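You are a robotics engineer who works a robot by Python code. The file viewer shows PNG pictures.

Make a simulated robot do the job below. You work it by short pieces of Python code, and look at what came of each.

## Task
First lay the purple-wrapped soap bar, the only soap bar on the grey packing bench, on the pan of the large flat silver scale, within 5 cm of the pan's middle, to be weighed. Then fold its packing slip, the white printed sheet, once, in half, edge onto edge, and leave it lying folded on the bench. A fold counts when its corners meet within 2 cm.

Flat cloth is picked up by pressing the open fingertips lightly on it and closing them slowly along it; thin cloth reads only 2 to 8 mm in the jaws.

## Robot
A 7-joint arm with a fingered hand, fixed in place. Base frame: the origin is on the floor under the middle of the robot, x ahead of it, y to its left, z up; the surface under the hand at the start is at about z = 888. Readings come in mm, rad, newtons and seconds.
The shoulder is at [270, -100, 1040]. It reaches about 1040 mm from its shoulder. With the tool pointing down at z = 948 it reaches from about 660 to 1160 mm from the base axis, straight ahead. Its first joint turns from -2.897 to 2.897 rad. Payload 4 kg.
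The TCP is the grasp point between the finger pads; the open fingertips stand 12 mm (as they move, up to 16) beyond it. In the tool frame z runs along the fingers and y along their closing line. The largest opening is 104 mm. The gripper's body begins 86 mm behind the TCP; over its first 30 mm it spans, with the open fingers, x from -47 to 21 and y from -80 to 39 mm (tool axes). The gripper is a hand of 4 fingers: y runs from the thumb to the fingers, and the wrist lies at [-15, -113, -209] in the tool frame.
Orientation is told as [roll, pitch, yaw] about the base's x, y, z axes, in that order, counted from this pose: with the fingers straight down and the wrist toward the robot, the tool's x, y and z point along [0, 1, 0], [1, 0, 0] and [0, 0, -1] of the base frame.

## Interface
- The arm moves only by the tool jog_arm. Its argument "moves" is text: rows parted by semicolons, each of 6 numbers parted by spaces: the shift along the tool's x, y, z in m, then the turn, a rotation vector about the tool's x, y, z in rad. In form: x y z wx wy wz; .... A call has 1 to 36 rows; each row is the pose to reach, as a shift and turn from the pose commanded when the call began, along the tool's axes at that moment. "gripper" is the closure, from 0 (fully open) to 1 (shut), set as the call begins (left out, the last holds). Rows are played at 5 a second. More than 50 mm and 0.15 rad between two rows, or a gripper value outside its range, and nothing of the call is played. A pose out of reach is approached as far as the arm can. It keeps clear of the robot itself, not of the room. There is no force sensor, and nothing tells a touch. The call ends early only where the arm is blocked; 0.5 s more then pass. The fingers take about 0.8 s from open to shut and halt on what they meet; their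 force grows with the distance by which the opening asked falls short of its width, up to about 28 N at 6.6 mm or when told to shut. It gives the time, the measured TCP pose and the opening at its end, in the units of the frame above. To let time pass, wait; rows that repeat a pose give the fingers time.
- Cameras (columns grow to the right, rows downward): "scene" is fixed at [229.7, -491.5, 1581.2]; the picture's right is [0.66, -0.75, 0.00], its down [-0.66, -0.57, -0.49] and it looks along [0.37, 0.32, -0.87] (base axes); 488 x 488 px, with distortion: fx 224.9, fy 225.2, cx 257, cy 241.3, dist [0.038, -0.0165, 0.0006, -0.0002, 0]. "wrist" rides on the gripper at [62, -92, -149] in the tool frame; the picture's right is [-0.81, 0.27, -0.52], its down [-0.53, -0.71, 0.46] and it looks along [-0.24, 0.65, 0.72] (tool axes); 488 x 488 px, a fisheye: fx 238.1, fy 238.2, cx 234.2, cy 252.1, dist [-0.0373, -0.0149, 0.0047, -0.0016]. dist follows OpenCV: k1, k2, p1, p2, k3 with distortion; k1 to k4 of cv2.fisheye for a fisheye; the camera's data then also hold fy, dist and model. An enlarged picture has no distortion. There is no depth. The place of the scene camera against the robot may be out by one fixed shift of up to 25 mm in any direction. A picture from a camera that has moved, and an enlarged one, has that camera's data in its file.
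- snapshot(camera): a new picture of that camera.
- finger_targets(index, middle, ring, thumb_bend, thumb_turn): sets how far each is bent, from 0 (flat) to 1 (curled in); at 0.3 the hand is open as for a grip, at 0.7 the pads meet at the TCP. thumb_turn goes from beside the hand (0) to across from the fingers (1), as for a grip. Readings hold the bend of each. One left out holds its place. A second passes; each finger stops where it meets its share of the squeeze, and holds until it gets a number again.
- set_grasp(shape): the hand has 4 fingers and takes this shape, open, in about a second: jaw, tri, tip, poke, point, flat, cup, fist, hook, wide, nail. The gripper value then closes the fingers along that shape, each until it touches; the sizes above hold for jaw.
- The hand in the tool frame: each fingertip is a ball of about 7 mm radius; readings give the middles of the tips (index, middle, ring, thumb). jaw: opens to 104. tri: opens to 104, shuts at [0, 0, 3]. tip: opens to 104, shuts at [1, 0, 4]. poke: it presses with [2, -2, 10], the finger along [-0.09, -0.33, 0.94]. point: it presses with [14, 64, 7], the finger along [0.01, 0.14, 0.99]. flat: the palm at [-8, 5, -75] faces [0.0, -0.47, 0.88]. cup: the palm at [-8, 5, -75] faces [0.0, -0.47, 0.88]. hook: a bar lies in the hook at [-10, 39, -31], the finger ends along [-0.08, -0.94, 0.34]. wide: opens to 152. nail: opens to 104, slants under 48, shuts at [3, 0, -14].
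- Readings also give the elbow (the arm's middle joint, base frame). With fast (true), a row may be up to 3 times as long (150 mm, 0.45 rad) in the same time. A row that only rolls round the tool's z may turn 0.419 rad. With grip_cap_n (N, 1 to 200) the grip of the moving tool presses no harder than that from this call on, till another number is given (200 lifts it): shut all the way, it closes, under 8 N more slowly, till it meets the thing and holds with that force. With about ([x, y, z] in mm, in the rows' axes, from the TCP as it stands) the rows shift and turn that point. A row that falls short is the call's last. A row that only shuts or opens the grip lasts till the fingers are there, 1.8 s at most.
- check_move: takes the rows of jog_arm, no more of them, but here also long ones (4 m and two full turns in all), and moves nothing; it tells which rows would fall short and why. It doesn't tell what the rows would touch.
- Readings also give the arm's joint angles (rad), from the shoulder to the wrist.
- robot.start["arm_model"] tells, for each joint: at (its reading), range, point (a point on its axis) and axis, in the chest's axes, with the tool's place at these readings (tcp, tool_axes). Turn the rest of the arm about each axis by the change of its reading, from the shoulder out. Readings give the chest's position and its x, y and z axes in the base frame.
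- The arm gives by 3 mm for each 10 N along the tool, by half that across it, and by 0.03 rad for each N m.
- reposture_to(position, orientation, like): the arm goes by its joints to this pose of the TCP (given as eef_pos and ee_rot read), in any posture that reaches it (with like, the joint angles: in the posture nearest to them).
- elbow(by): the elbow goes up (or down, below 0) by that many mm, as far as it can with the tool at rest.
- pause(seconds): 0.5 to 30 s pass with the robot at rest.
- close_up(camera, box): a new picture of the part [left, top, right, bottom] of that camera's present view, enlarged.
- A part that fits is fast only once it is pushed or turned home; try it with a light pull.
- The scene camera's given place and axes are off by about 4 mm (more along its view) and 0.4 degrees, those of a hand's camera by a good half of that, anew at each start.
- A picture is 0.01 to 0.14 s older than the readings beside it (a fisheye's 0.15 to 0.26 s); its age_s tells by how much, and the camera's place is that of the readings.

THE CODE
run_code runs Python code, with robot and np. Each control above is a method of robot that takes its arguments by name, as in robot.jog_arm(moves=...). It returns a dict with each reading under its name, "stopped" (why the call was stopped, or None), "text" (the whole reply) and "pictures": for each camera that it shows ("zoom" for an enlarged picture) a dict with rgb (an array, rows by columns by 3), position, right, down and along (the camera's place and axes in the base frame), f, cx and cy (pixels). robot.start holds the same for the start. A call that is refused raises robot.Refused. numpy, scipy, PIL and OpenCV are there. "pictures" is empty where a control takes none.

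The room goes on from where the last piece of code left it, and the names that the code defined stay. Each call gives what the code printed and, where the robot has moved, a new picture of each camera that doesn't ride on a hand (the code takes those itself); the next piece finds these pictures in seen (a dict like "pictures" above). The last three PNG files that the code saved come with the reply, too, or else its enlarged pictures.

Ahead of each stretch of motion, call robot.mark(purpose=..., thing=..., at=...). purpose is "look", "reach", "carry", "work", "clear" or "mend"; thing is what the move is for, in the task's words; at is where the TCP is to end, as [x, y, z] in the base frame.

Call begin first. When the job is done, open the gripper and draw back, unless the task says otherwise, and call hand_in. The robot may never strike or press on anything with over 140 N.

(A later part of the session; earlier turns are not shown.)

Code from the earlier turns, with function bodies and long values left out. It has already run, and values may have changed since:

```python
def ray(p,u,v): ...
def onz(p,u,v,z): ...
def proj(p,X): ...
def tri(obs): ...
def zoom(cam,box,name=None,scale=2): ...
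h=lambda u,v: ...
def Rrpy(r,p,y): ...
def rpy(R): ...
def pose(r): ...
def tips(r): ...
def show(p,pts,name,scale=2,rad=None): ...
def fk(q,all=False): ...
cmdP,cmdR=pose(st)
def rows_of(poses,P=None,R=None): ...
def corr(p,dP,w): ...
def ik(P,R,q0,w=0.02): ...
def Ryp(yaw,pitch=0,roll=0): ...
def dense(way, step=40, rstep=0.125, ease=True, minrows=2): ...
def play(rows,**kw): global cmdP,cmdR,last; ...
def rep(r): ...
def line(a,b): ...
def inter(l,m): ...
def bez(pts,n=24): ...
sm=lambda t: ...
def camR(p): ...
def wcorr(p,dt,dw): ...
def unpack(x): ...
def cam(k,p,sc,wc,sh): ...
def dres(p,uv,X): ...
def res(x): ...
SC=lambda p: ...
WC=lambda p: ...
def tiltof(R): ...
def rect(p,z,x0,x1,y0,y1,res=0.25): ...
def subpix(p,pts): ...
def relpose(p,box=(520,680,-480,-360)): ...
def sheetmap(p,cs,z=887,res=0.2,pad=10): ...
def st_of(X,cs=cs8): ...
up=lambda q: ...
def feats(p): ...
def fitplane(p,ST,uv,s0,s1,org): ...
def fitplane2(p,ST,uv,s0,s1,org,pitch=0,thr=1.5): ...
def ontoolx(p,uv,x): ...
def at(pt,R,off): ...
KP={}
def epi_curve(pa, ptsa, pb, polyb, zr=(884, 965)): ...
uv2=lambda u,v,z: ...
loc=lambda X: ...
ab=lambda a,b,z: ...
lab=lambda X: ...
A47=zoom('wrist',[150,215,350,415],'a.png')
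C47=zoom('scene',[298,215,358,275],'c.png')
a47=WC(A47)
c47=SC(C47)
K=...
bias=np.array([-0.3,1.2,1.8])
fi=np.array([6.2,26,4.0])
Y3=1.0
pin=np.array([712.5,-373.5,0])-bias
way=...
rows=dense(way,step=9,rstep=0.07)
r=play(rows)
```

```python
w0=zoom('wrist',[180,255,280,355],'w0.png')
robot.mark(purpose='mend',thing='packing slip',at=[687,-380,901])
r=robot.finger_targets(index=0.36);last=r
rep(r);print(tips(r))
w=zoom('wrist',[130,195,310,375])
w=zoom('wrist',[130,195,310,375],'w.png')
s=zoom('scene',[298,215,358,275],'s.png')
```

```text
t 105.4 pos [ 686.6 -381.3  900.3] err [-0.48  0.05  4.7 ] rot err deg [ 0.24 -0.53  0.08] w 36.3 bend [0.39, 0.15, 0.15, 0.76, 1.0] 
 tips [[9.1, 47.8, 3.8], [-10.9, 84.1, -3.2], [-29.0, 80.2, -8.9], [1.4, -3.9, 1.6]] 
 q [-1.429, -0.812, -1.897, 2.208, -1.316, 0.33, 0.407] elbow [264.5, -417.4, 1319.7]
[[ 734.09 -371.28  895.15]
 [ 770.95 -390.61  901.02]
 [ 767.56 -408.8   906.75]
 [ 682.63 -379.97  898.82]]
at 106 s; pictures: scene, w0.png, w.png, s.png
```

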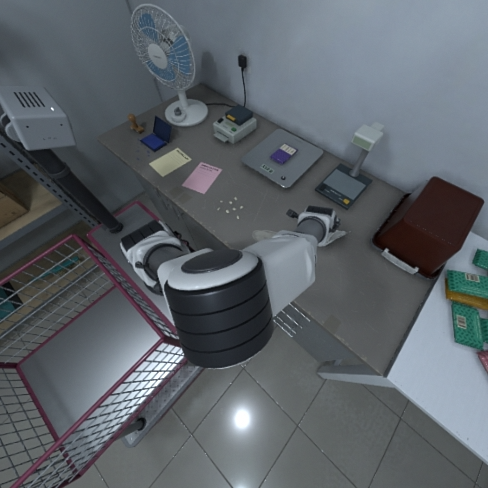

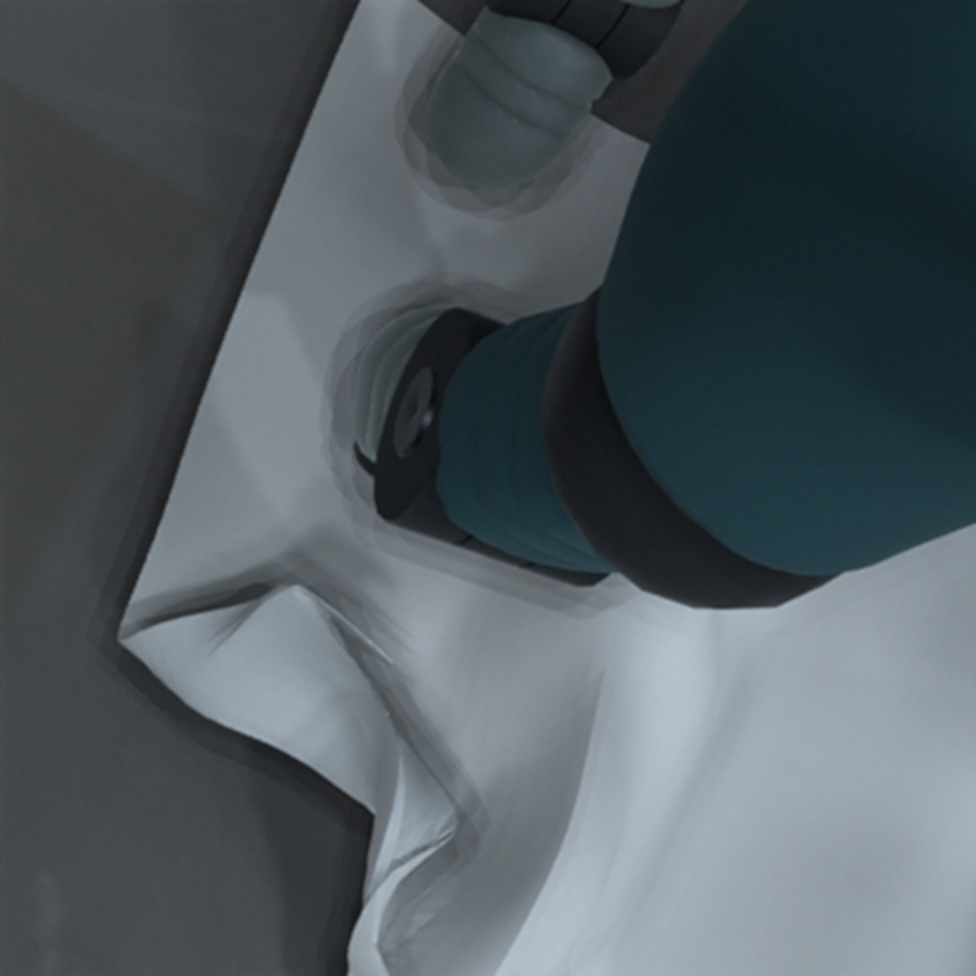

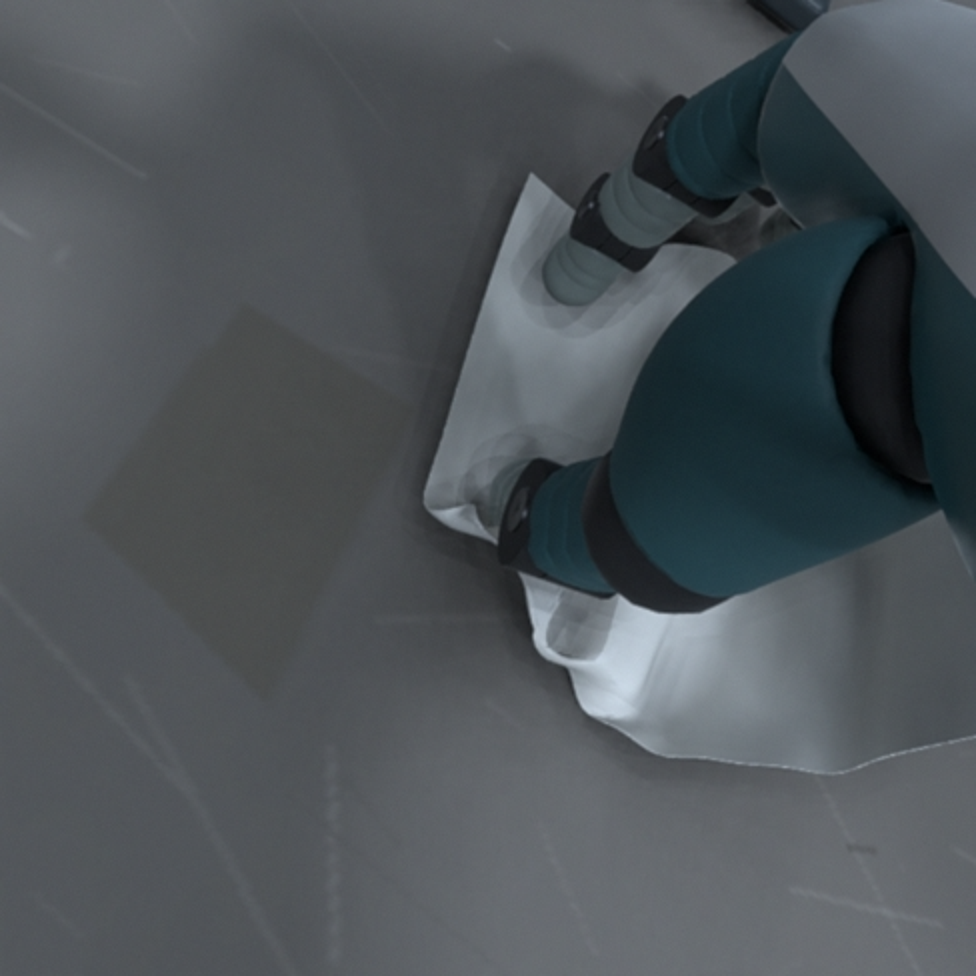

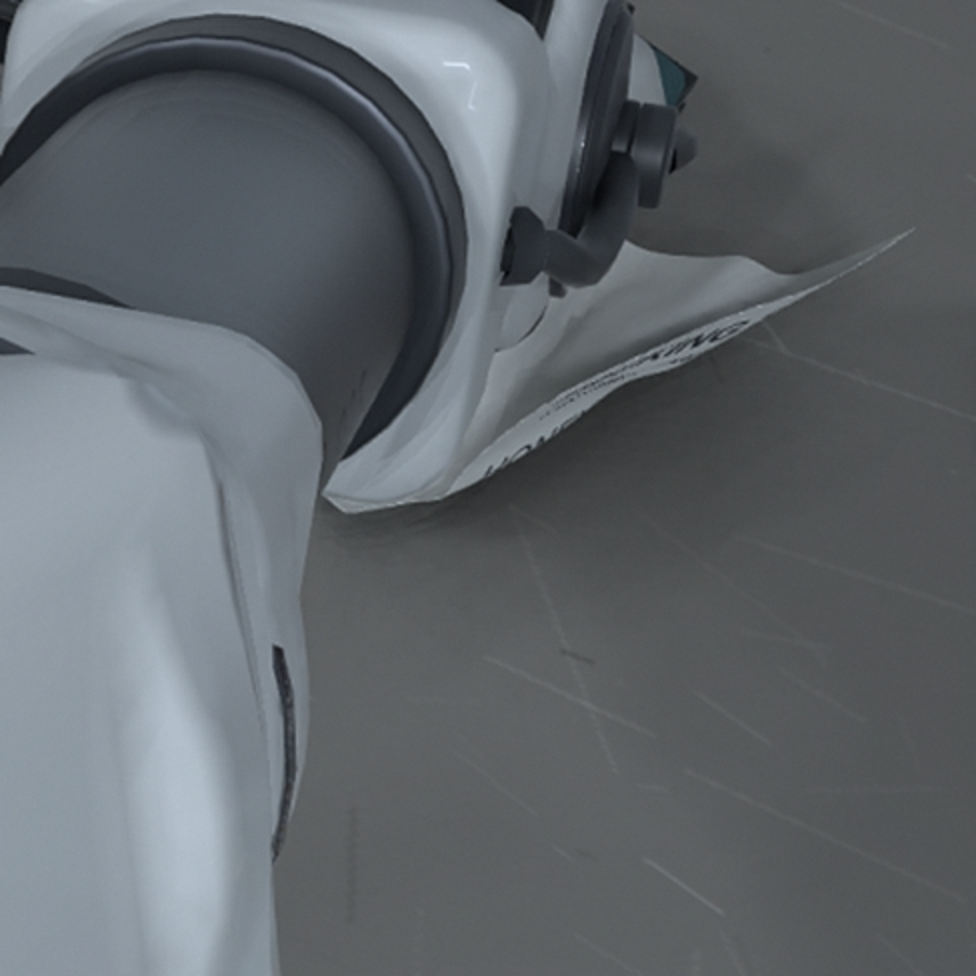

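```python
w0=zoom('wrist',[190,265,280,355],'w0.png')
w=zoom('wrist',[160,200,380,420],'w.png')
```

```text
at 106 s; pictures: w0.png, w.png
```

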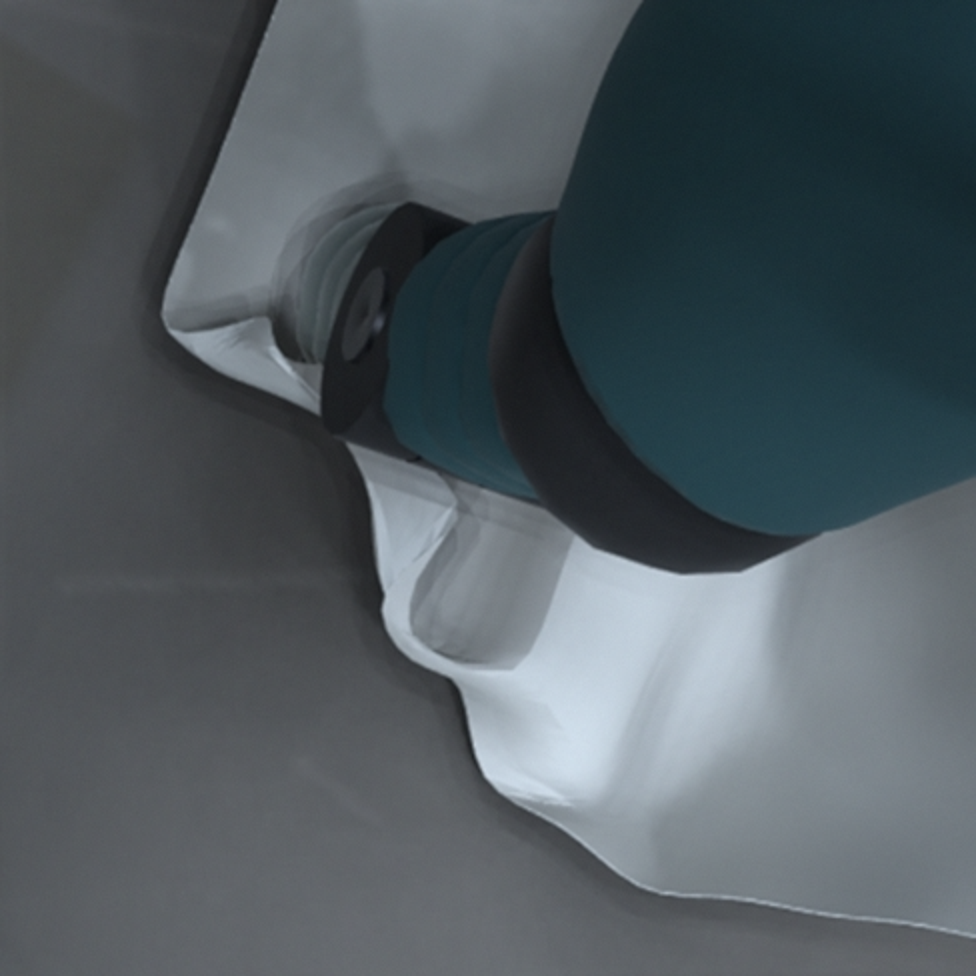

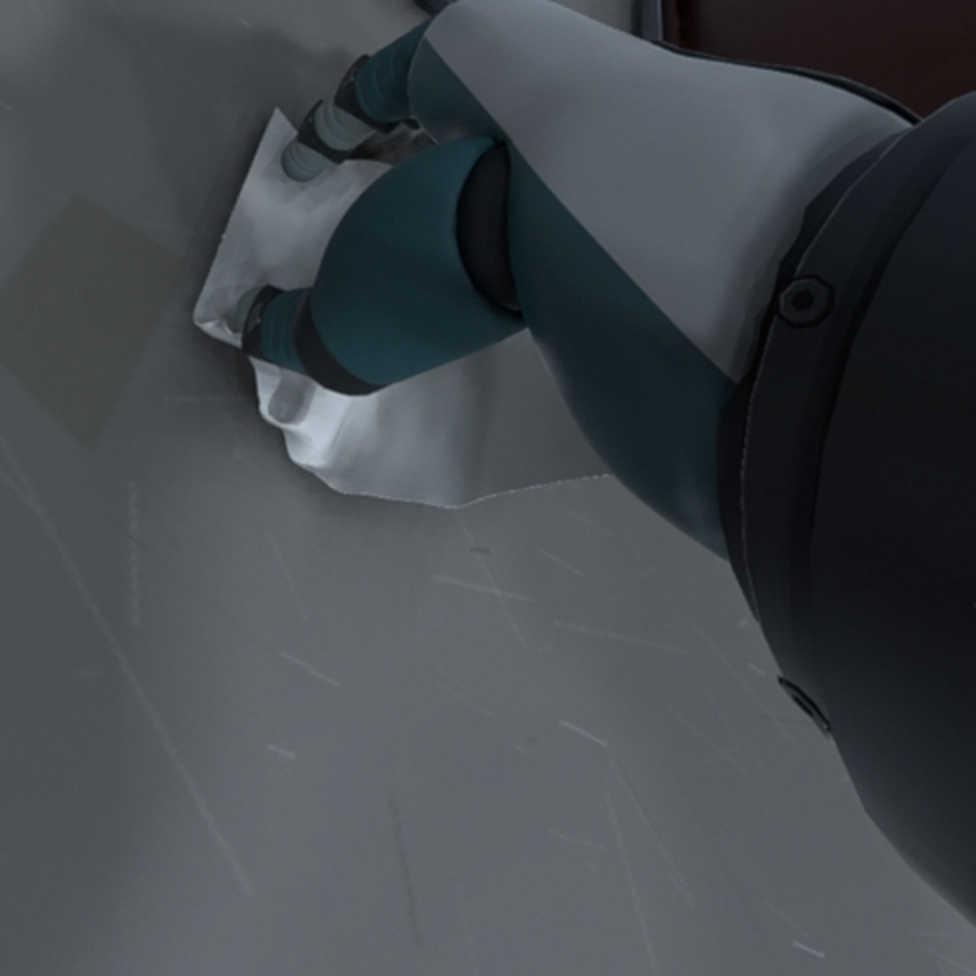

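```python
robot.mark(purpose='mend',thing='packing slip',at=[687,-381,899])
r=play([(cmdP+[0,0,-2.0],cmdR)])
r=robot.finger_targets(index=0.23);last=r
rep(r);print(tips(r))
w=zoom('wrist',[130,195,310,375])
w=zoom('wrist',[130,195,310,375],'w.png')
w0=zoom('wrist',[190,265,280,355],'w0.png')
s=zoom('scene',[298,205,358,265],'s.png')
```

```text
t 108.0 pos [ 688.3 -380.2  899.6] err [1.22 1.15 6.  ] rot err deg [-0.17 -0.25  0.04] w 57.2 bend [0.24, 0.15, 0.15, 0.72, 0.99] 
 tips [[8.5, 67.5, -0.4], [-10.9, 84.1, -3.2], [-29.0, 80.2, -8.9], [3.0, -5.8, 2.3]] 
 q [-1.44, -0.808, -1.906, 2.206, -1.321, 0.333, 0.415] elbow [266.1, -418.6, 1324.4]
[[ 755.61 -370.49  897.68]
 [ 772.64 -389.57  899.97]
 [ 769.27 -407.72  905.86]
 [ 682.37 -377.31  897.49]]
at 108 s; pictures: scene, w.png, w0.png, s.png
```

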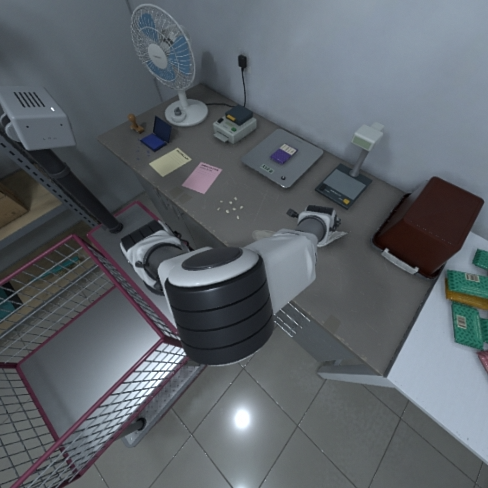

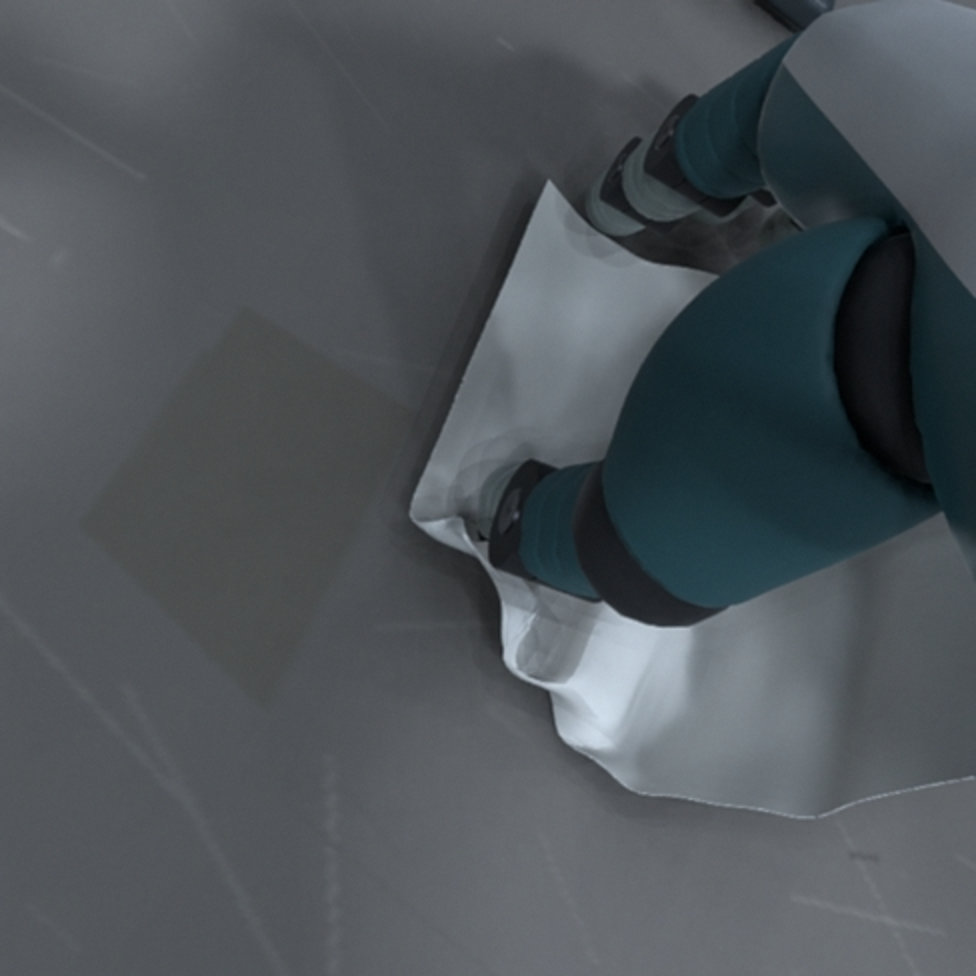

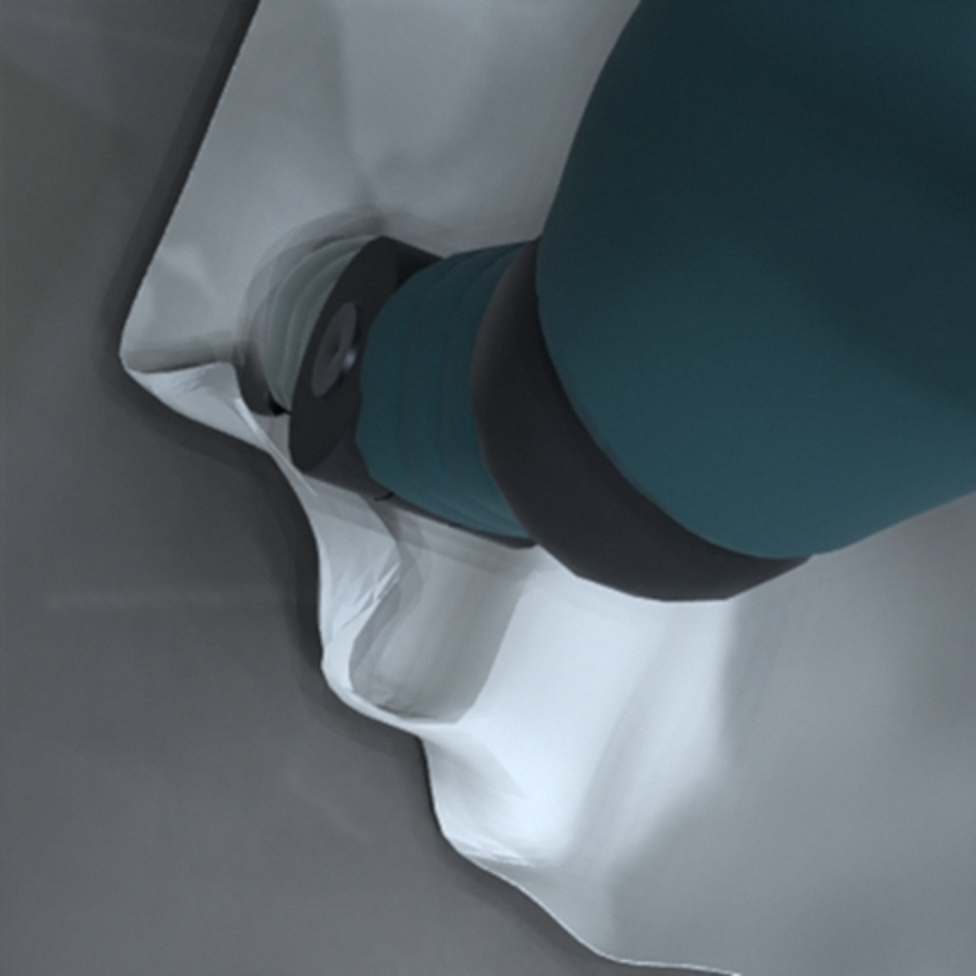

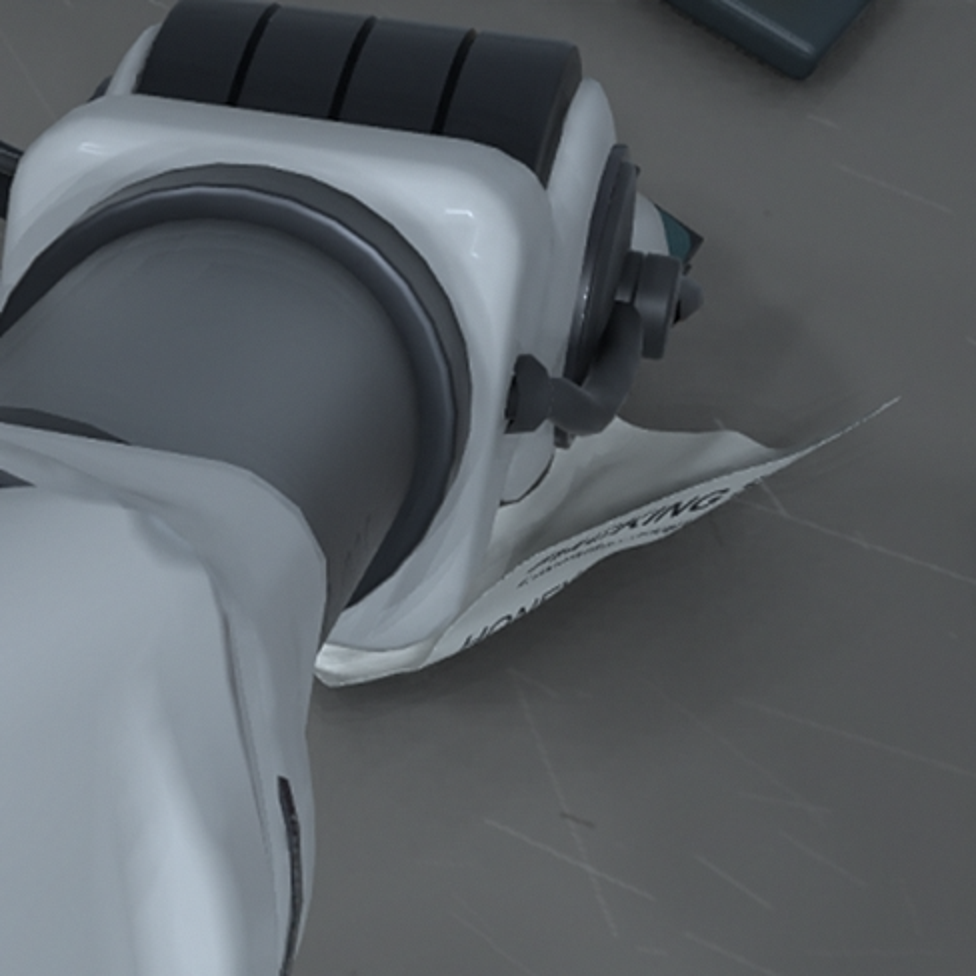

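```python
robot.mark(purpose='mend',thing='packing slip',at=[688,-380,901])
th=np.array([3,-5.8,2.3]); pt=cmdP+cmdR@th+[0,0,1.0]
rows=[at(pt,Ryp(1,p),th) for p in (0,-4,-8,-10)]
print(robot.check_move(moves=rows_of(rows))['text'])
r=play(rows);rep(r)
w=zoom('wrist',[130,195,310,375])
w=zoom('wrist',[130,195,310,375],'w.png')
```

```text
every row is in reach
fingertips at the last pose, as now bent (base frame): [[750.0, -372.0, 909.0], [768.0, -389.0, 915.0], [764.0, -408.0, 920.0], [680.0, -376.0, 894.0]]
t 109.6 pos [ 686.7 -379.2  900.6] err [0.19 2.16 4.81] rot err deg [ 0.12 -0.2  -0.01] w 58.6 bend [0.23, 0.15, 0.15, 0.72, 0.99] 
 tips [[6.9, 67.3, -1.0], [-10.9, 84.1, -3.2], [-29.0, 80.2, -8.9], [2.6, -5.7, 1.9]] 
 q [-1.319, -0.899, -1.861, 2.304, -2.082, 0.216, 1.054] elbow [221.8, -438.8, 1296.6]
at 110 s; pictures: scene, w.png
```

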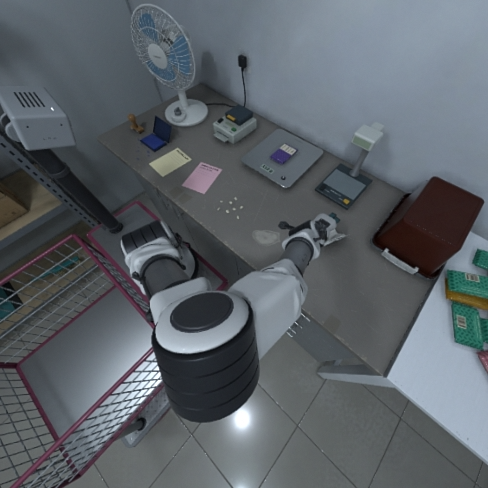

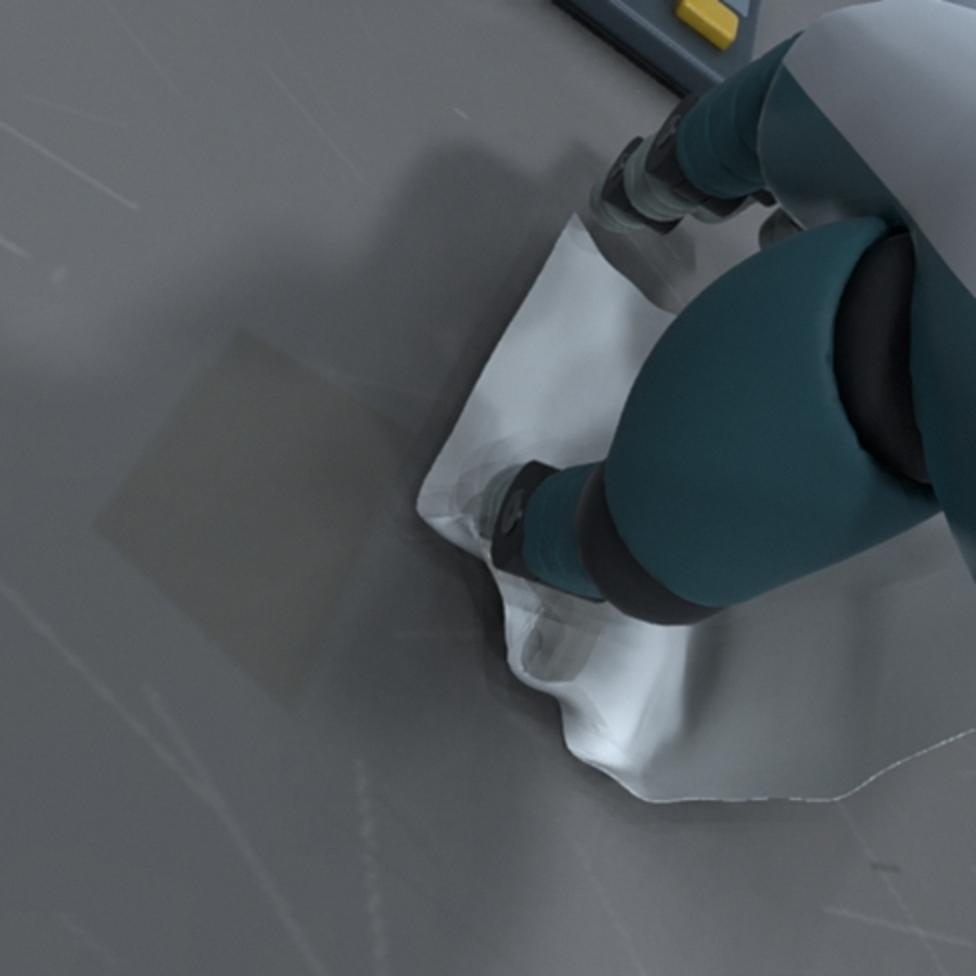

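```python
print(tips(last))
s=zoom('scene',[298,205,358,265],'s.png')
w0=zoom('wrist',[205,215,285,295],'w0.png')
```

```text
[[ 752.63 -371.18  913.51]
 [ 769.08 -388.71  918.62]
 [ 764.55 -406.9   923.5 ]
 [ 681.38 -376.69  897.73]]
at 110 s; pictures: s.png, w0.png
```

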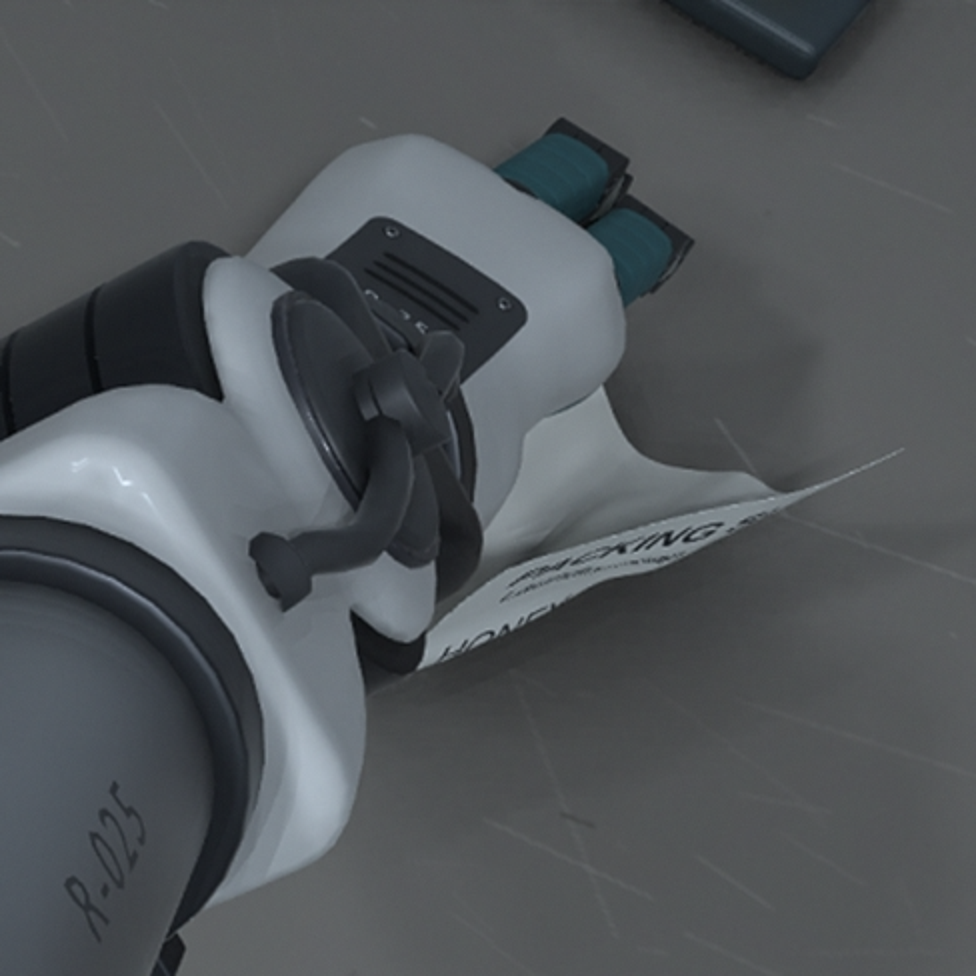

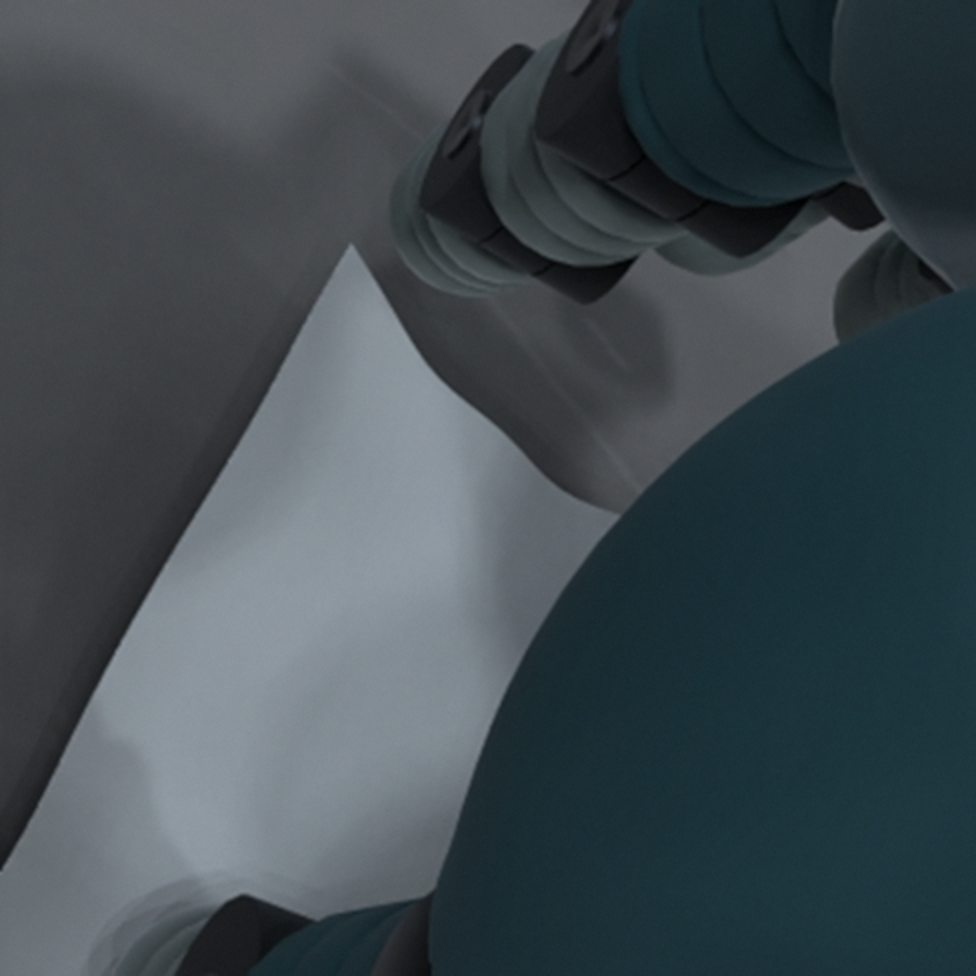

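```python
W=WC(w);W0=WC(w0)
for z in (888,892):
    B=onz(W,*h(417,505),z);print('bend',B)
    for z2 in (888,893,898,903,908,913):
        X=onz(W0,*h(352,242),z2);print('  ',X,np.linalg.norm(X-B), onz(W0,*h(440,375),z2),onz(W0,*h(560,485),z2))
```

```text
bend [ 679.92 -361.75  888.  ]
   [ 778.64 -371.14  888.  ] 99.16663545692431 [ 769.2 -383.2  888. ] [ 765.65 -397.47  888.  ]
   [ 771.31 -369.45  893.  ] 91.85590376552533 [ 762.2  -381.08  893.  ] [ 758.78 -394.86  893.  ]
   [ 763.99 -367.75  898.  ] 84.87662634572962 [ 755.21 -378.97  898.  ] [ 751.9  -392.25  898.  ]
   [ 756.66 -366.06  903.  ] 78.31746623582762 [ 748.21 -376.86  903.  ] [ 745.03 -389.64  903.  ]
   [ 749.34 -364.36  908.  ] 72.29286624476582 [ 741.21 -374.74  908.  ] [ 738.16 -387.03  908.  ]
   [ 742.02 -362.66  913.  ] 66.94729775490141 [ 734.22 -372.63  913.  ] [ 731.28 -384.42  913.  ]
bend [ 676.8  -360.65  892.  ]
   [ 778.64 -371.14  888.  ] 102.45361137663606 [ 769.2 -383.2  888. ] [ 765.65 -397.47  888.  ]
   [ 771.31 -369.45  893.  ] 94.92558494298733 [ 762.2  -381.08  893.  ] [ 758.78 -394.86  893.  ]
   [ 763.99 -367.75  898.  ] 87.68146921635189 [ 755.21 -378.97  898.  ] [ 751.9  -392.25  898.  ]
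   [ 756.66 -366.06  903.  ] 80.7976644812464 [ 748.21 -376.86  903.  ] [ 745.03 -389.64  903.  ]
   [ 749.34 -364.36  908.  ] 74.37428521892679 [ 741.21 -374.74  908.  ] [ 738.16 -387.03  908.  ]
   [ 742.02 -362.66  913.  ] 68.54090160294584 [ 734.22 -372.63  913.  ] [ 731.28 -384.42  913.  ]
at 110 s; pictures: none, as the robot has not moved
```

```python
robot.mark(purpose='mend',thing='packing slip',at=[690,-381,908])
r=play([(cmdP+[1,0,5],cmdR),(cmdP+[3,0,11],cmdR)])
w=zoom('wrist',[130,195,310,375])
w=zoom('wrist',[130,195,310,375],'w.png')
rep(r);print(tips(r))
```

```text
t 110.6 pos [ 688.6 -380.9  908.9] err [-0.91  0.46  2.11] rot err deg [ 0.12 -0.2  -0.01] w 50.6 bend [0.23, 0.15, 0.15, 0.76, 0.9] 
 tips [[6.9, 67.3, -1.0], [-10.9, 84.1, -3.2], [-29.0, 80.2, -8.9], [8.1, 2.0, -1.9]] 
 q [-1.326, -0.862, -1.866, 2.295, -2.042, 0.19, 1.042] elbow [226.6, -428.8, 1307.0]
[[ 754.53 -372.88  921.81]
 [ 770.98 -390.41  926.92]
 [ 766.45 -408.6   931.8 ]
 [ 690.09 -372.78  911.14]]
at 111 s; pictures: scene, w.png
```

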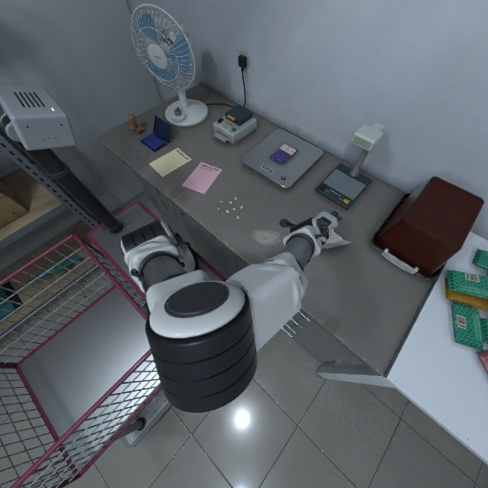

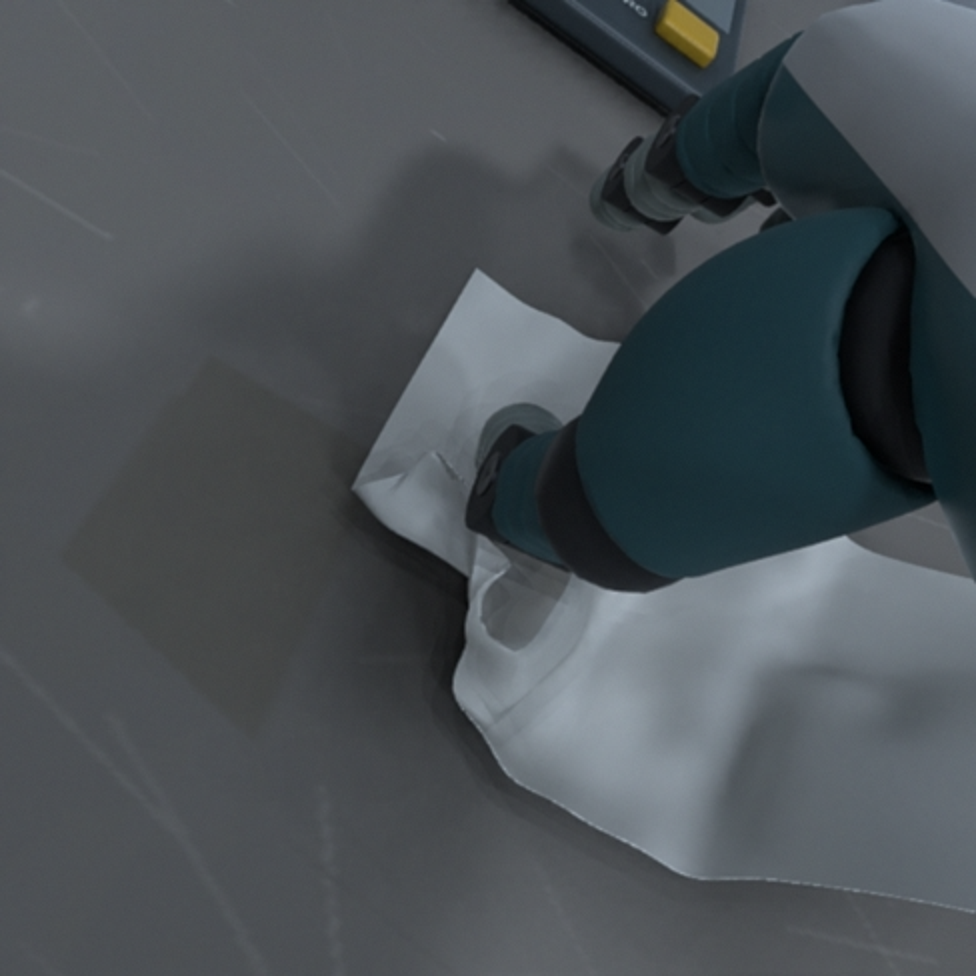

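```python
W=WC(w)
for z in (888,893,898):
    B=onz(W,*h(353,488),z);X=onz(W,*h(477,268),z);print(B,X,np.linalg.norm(X-B))
for nm,uv in dict(eartip=(435,452),kink=(507,570),bow=(483,610),bow2=(515,648),earbase=(467,575),out=(455,690)).items():
    print(nm,[onz(W,*h(*uv),z).round(1).tolist() for z in (890,905,920)])
s=zoom('scene',[298,205,358,265],'s.png')
w0=zoom('wrist',[185,255,275,345],'w0.png')
```

```text
[ 683.78 -351.6   888.  ] [ 750.63 -355.75  888.  ] 66.97952139560645
[ 680.04 -350.61  893.  ] [ 744.68 -354.62  893.  ] 64.76069620518285
[ 676.31 -349.62  898.  ] [ 738.73 -353.49  898.  ] 62.54187101475939
eartip [[698.3, -362.1, 890.0], [685.4, -358.0, 905.0], [672.6, -354.0, 920.0]]
kink [[683.9, -382.3, 890.0], [672.5, -376.2, 905.0], [661.1, -370.1, 920.0]]
bow [[674.3, -380.3, 890.0], [663.9, -374.4, 905.0], [653.5, -368.5, 920.0]]
bow2 [[670.9, -387.8, 890.0], [660.9, -381.2, 905.0], [650.8, -374.5, 920.0]]
earbase [[678.7, -375.5, 890.0], [667.9, -370.1, 905.0], [657.0, -364.7, 920.0]]
out [[658.9, -379.7, 890.0], [650.1, -373.9, 905.0], [641.2, -368.1, 920.0]]
at 111 s; pictures: s.png, w0.png
```

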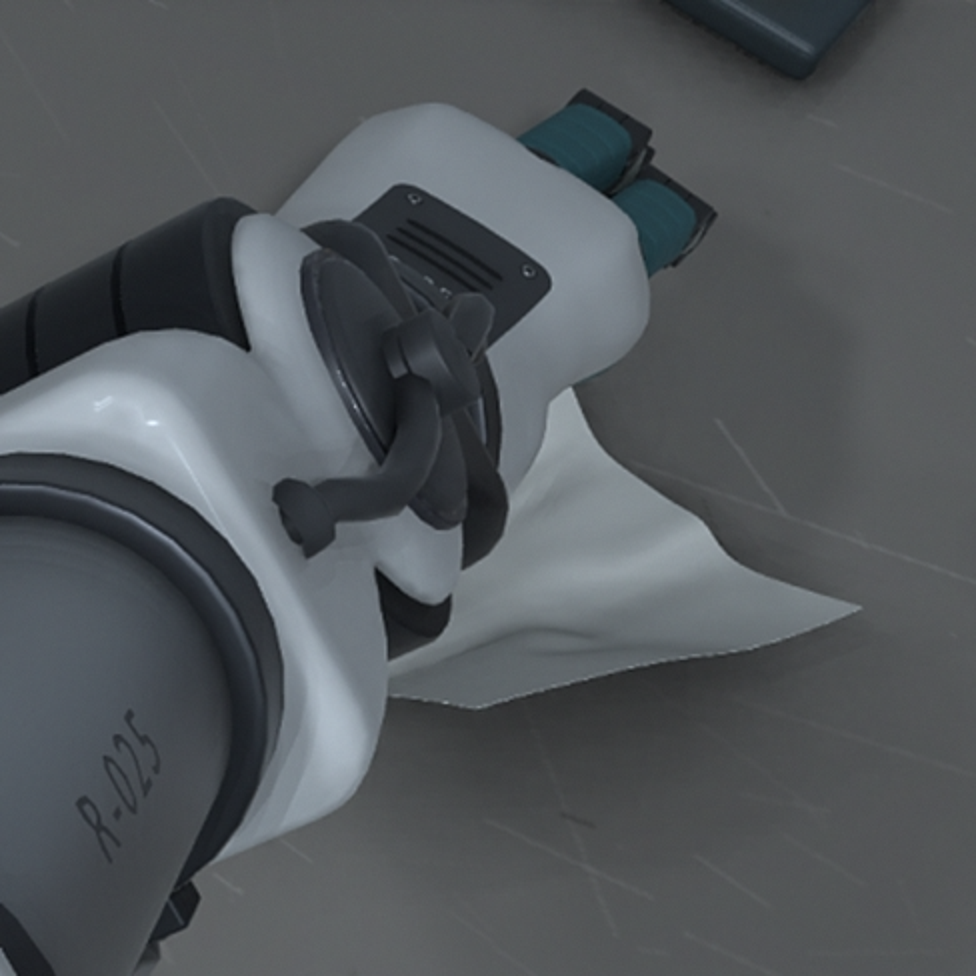

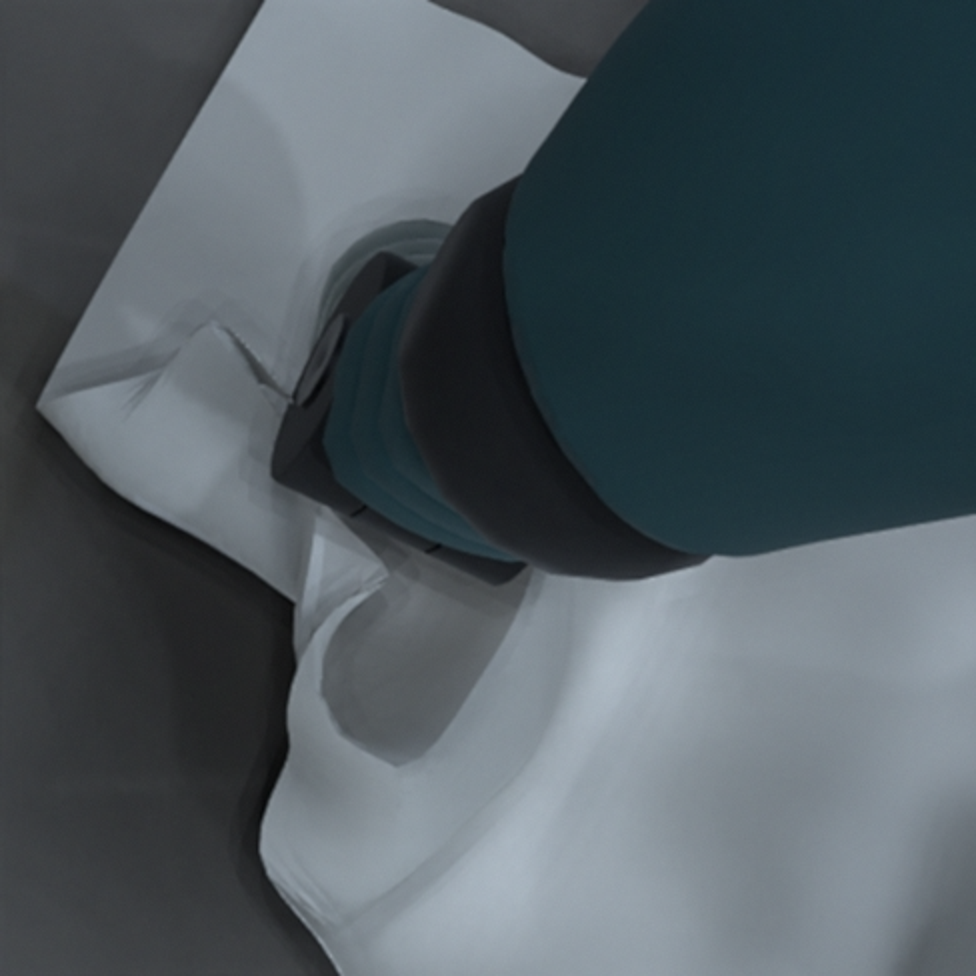

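```python
robot.mark(purpose='mend',thing='packing slip',at=[700,-368,900])
r=robot.finger_targets(index=0.5,middle=0.5,thumb_bend=0.72,thumb_turn=1.0);last=r
rep(r);print(tips(r))
w=zoom('wrist',[130,195,310,375])
w=zoom('wrist',[130,195,310,375],'w.png')
```

```text
t 112.2 pos [ 688.6 -381.1  908.9] err [-0.91  0.26  2.11] rot err deg [ 0.12 -0.2  -0.01] w 39.5 bend [0.34, 0.43, 0.15, 0.75, 1.0] 
 tips [[6.9, 51.7, 5.0], [-10.9, 40.9, 7.2], [-29.0, 80.2, -8.9], [1.3, -3.0, 0.8]] 
 q [-1.325, -0.862, -1.866, 2.295, -2.042, 0.192, 1.042] elbow [226.6, -428.8, 1307.0]
[[ 740.24 -373.31  913.15]
 [ 730.31 -391.28  909.03]
 [ 766.45 -408.8   931.8 ]
 [ 685.77 -379.85  907.58]]
at 112 s; pictures: scene, w.png
```

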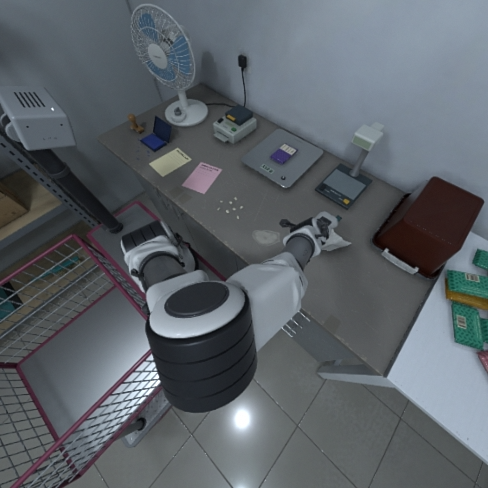

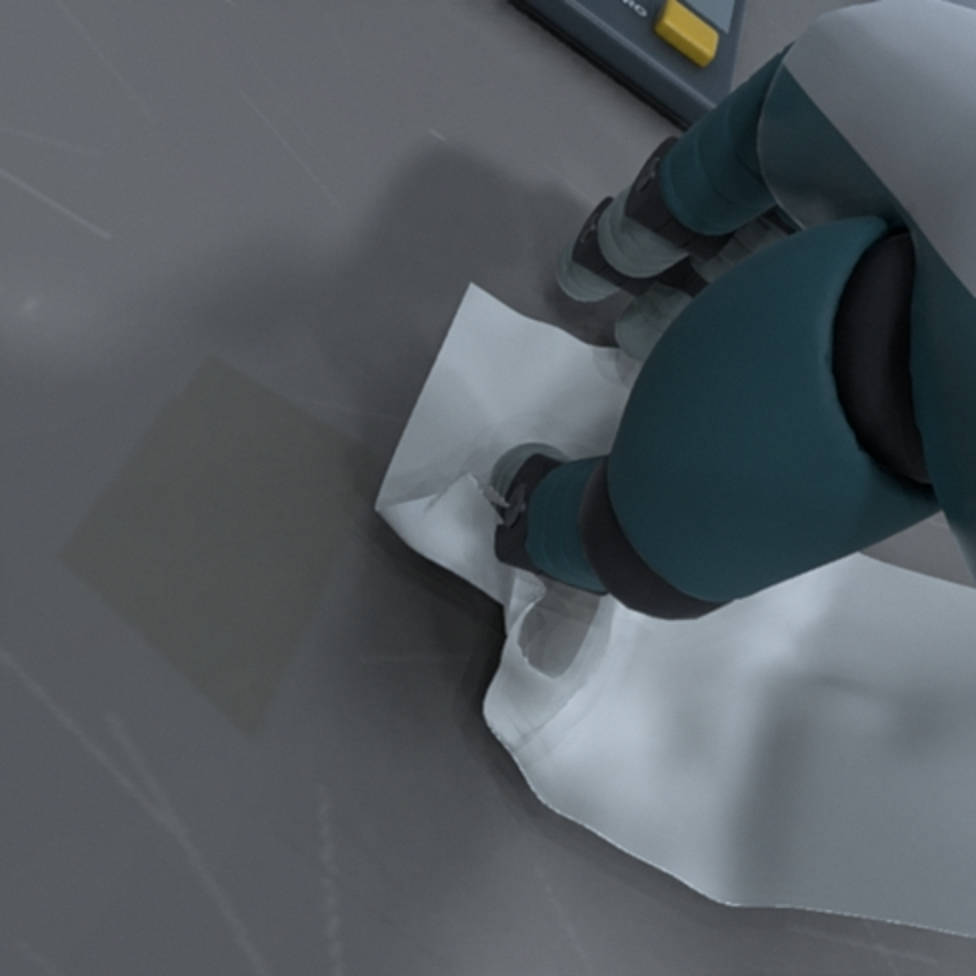

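```python
r=robot.snapshot(camera='wrist');print(r['text'][:1500])
w=zoom('wrist',[130,195,310,375],'w.png')
w0=zoom('wrist',[200,225,280,305],'w0.png')
```

```text
taken
at 112 s; pictures: w.png, w0.png
```

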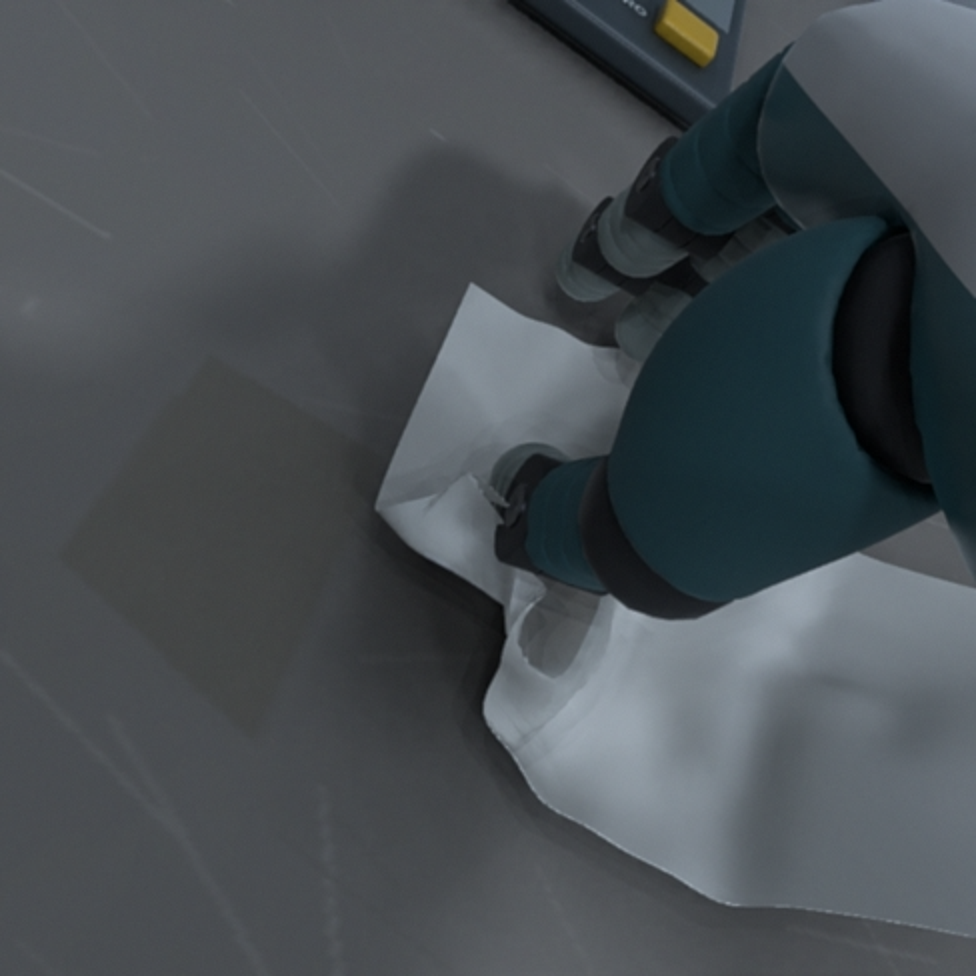

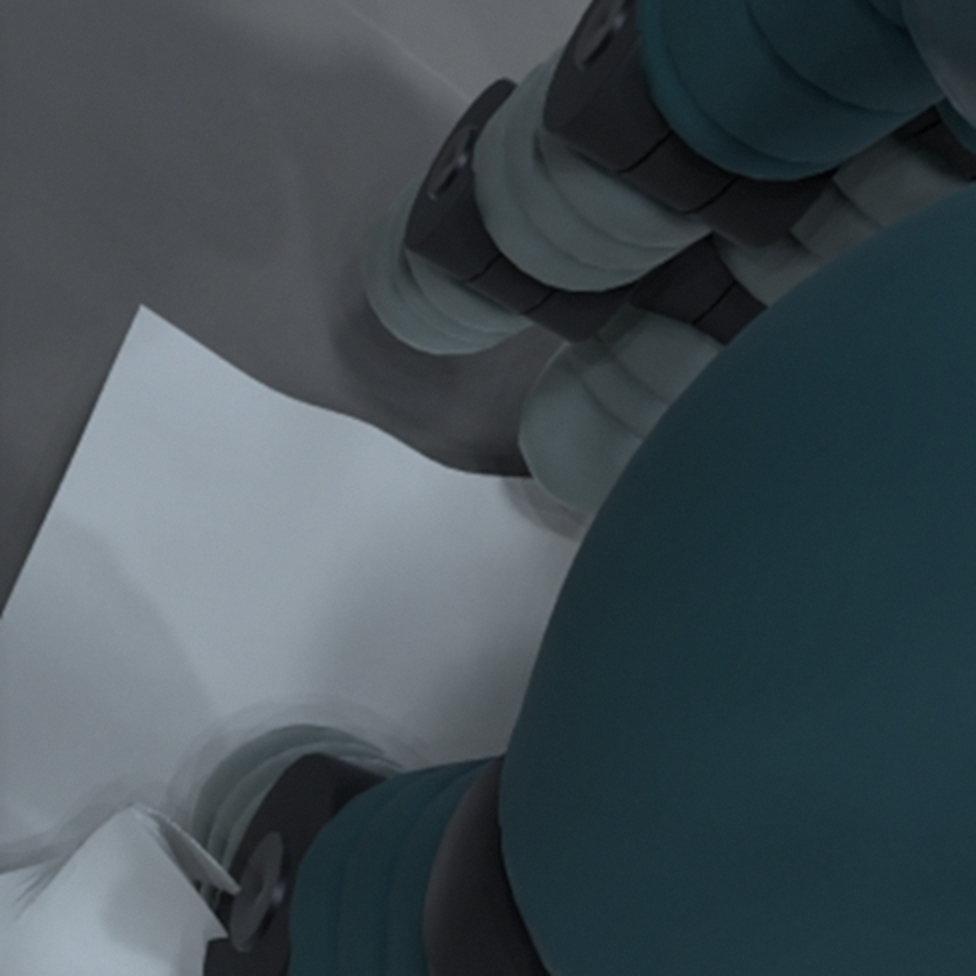

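```python
W=WC(w)
for z in (888,893):
    B=onz(W,*h(376,508),z);X=onz(W,*h(472,283),z);print(B,X,np.linalg.norm(X-B))
robot.mark(purpose='mend',thing='packing slip',at=[698,-369,913])
r=play([(np.array([694,-377,910.5]),Ryp(1,-8)),(np.array([698,-370,912.]),Ryp(1,-5))])
r=robot.finger_targets(index=0.5,middle=0.5);last=r
rep(r);print(tips(r))
w=zoom('wrist',[130,195,310,375])
w=zoom('wrist',[130,195,310,375],'w.png')
```

```text
[ 682.64 -356.72  888.  ] [ 745.54 -356.14  888.  ] 62.90700632616743
[ 678.94 -355.56  893.  ] [ 739.76 -355.    893.  ] 60.823092469689634
t 114.2 pos [ 696.4 -367.3  914.2] err [-1.6  2.7  2.2] rot err deg [ 0.12 -0.1   0.1 ] w 40.4 bend [0.34, 0.5, 0.15, 0.73, 1.0] 
 tips [[6.1, 52.7, 5.0], [-10.3, 33.2, 4.2], [-29.0, 80.2, -8.9], [1.3, -3.0, 0.8]] 
 q [-1.506, -0.628, -2.07, 2.262, -1.843, 0.021, 1.004] elbow [288.1, -365.8, 1373.2]
[[ 749.21 -360.19  913.92]
 [ 730.03 -376.95  912.95]
 [ 776.03 -394.81  930.14]
 [ 693.46 -366.05  913.14]]
at 114 s; pictures: scene, w.png
```

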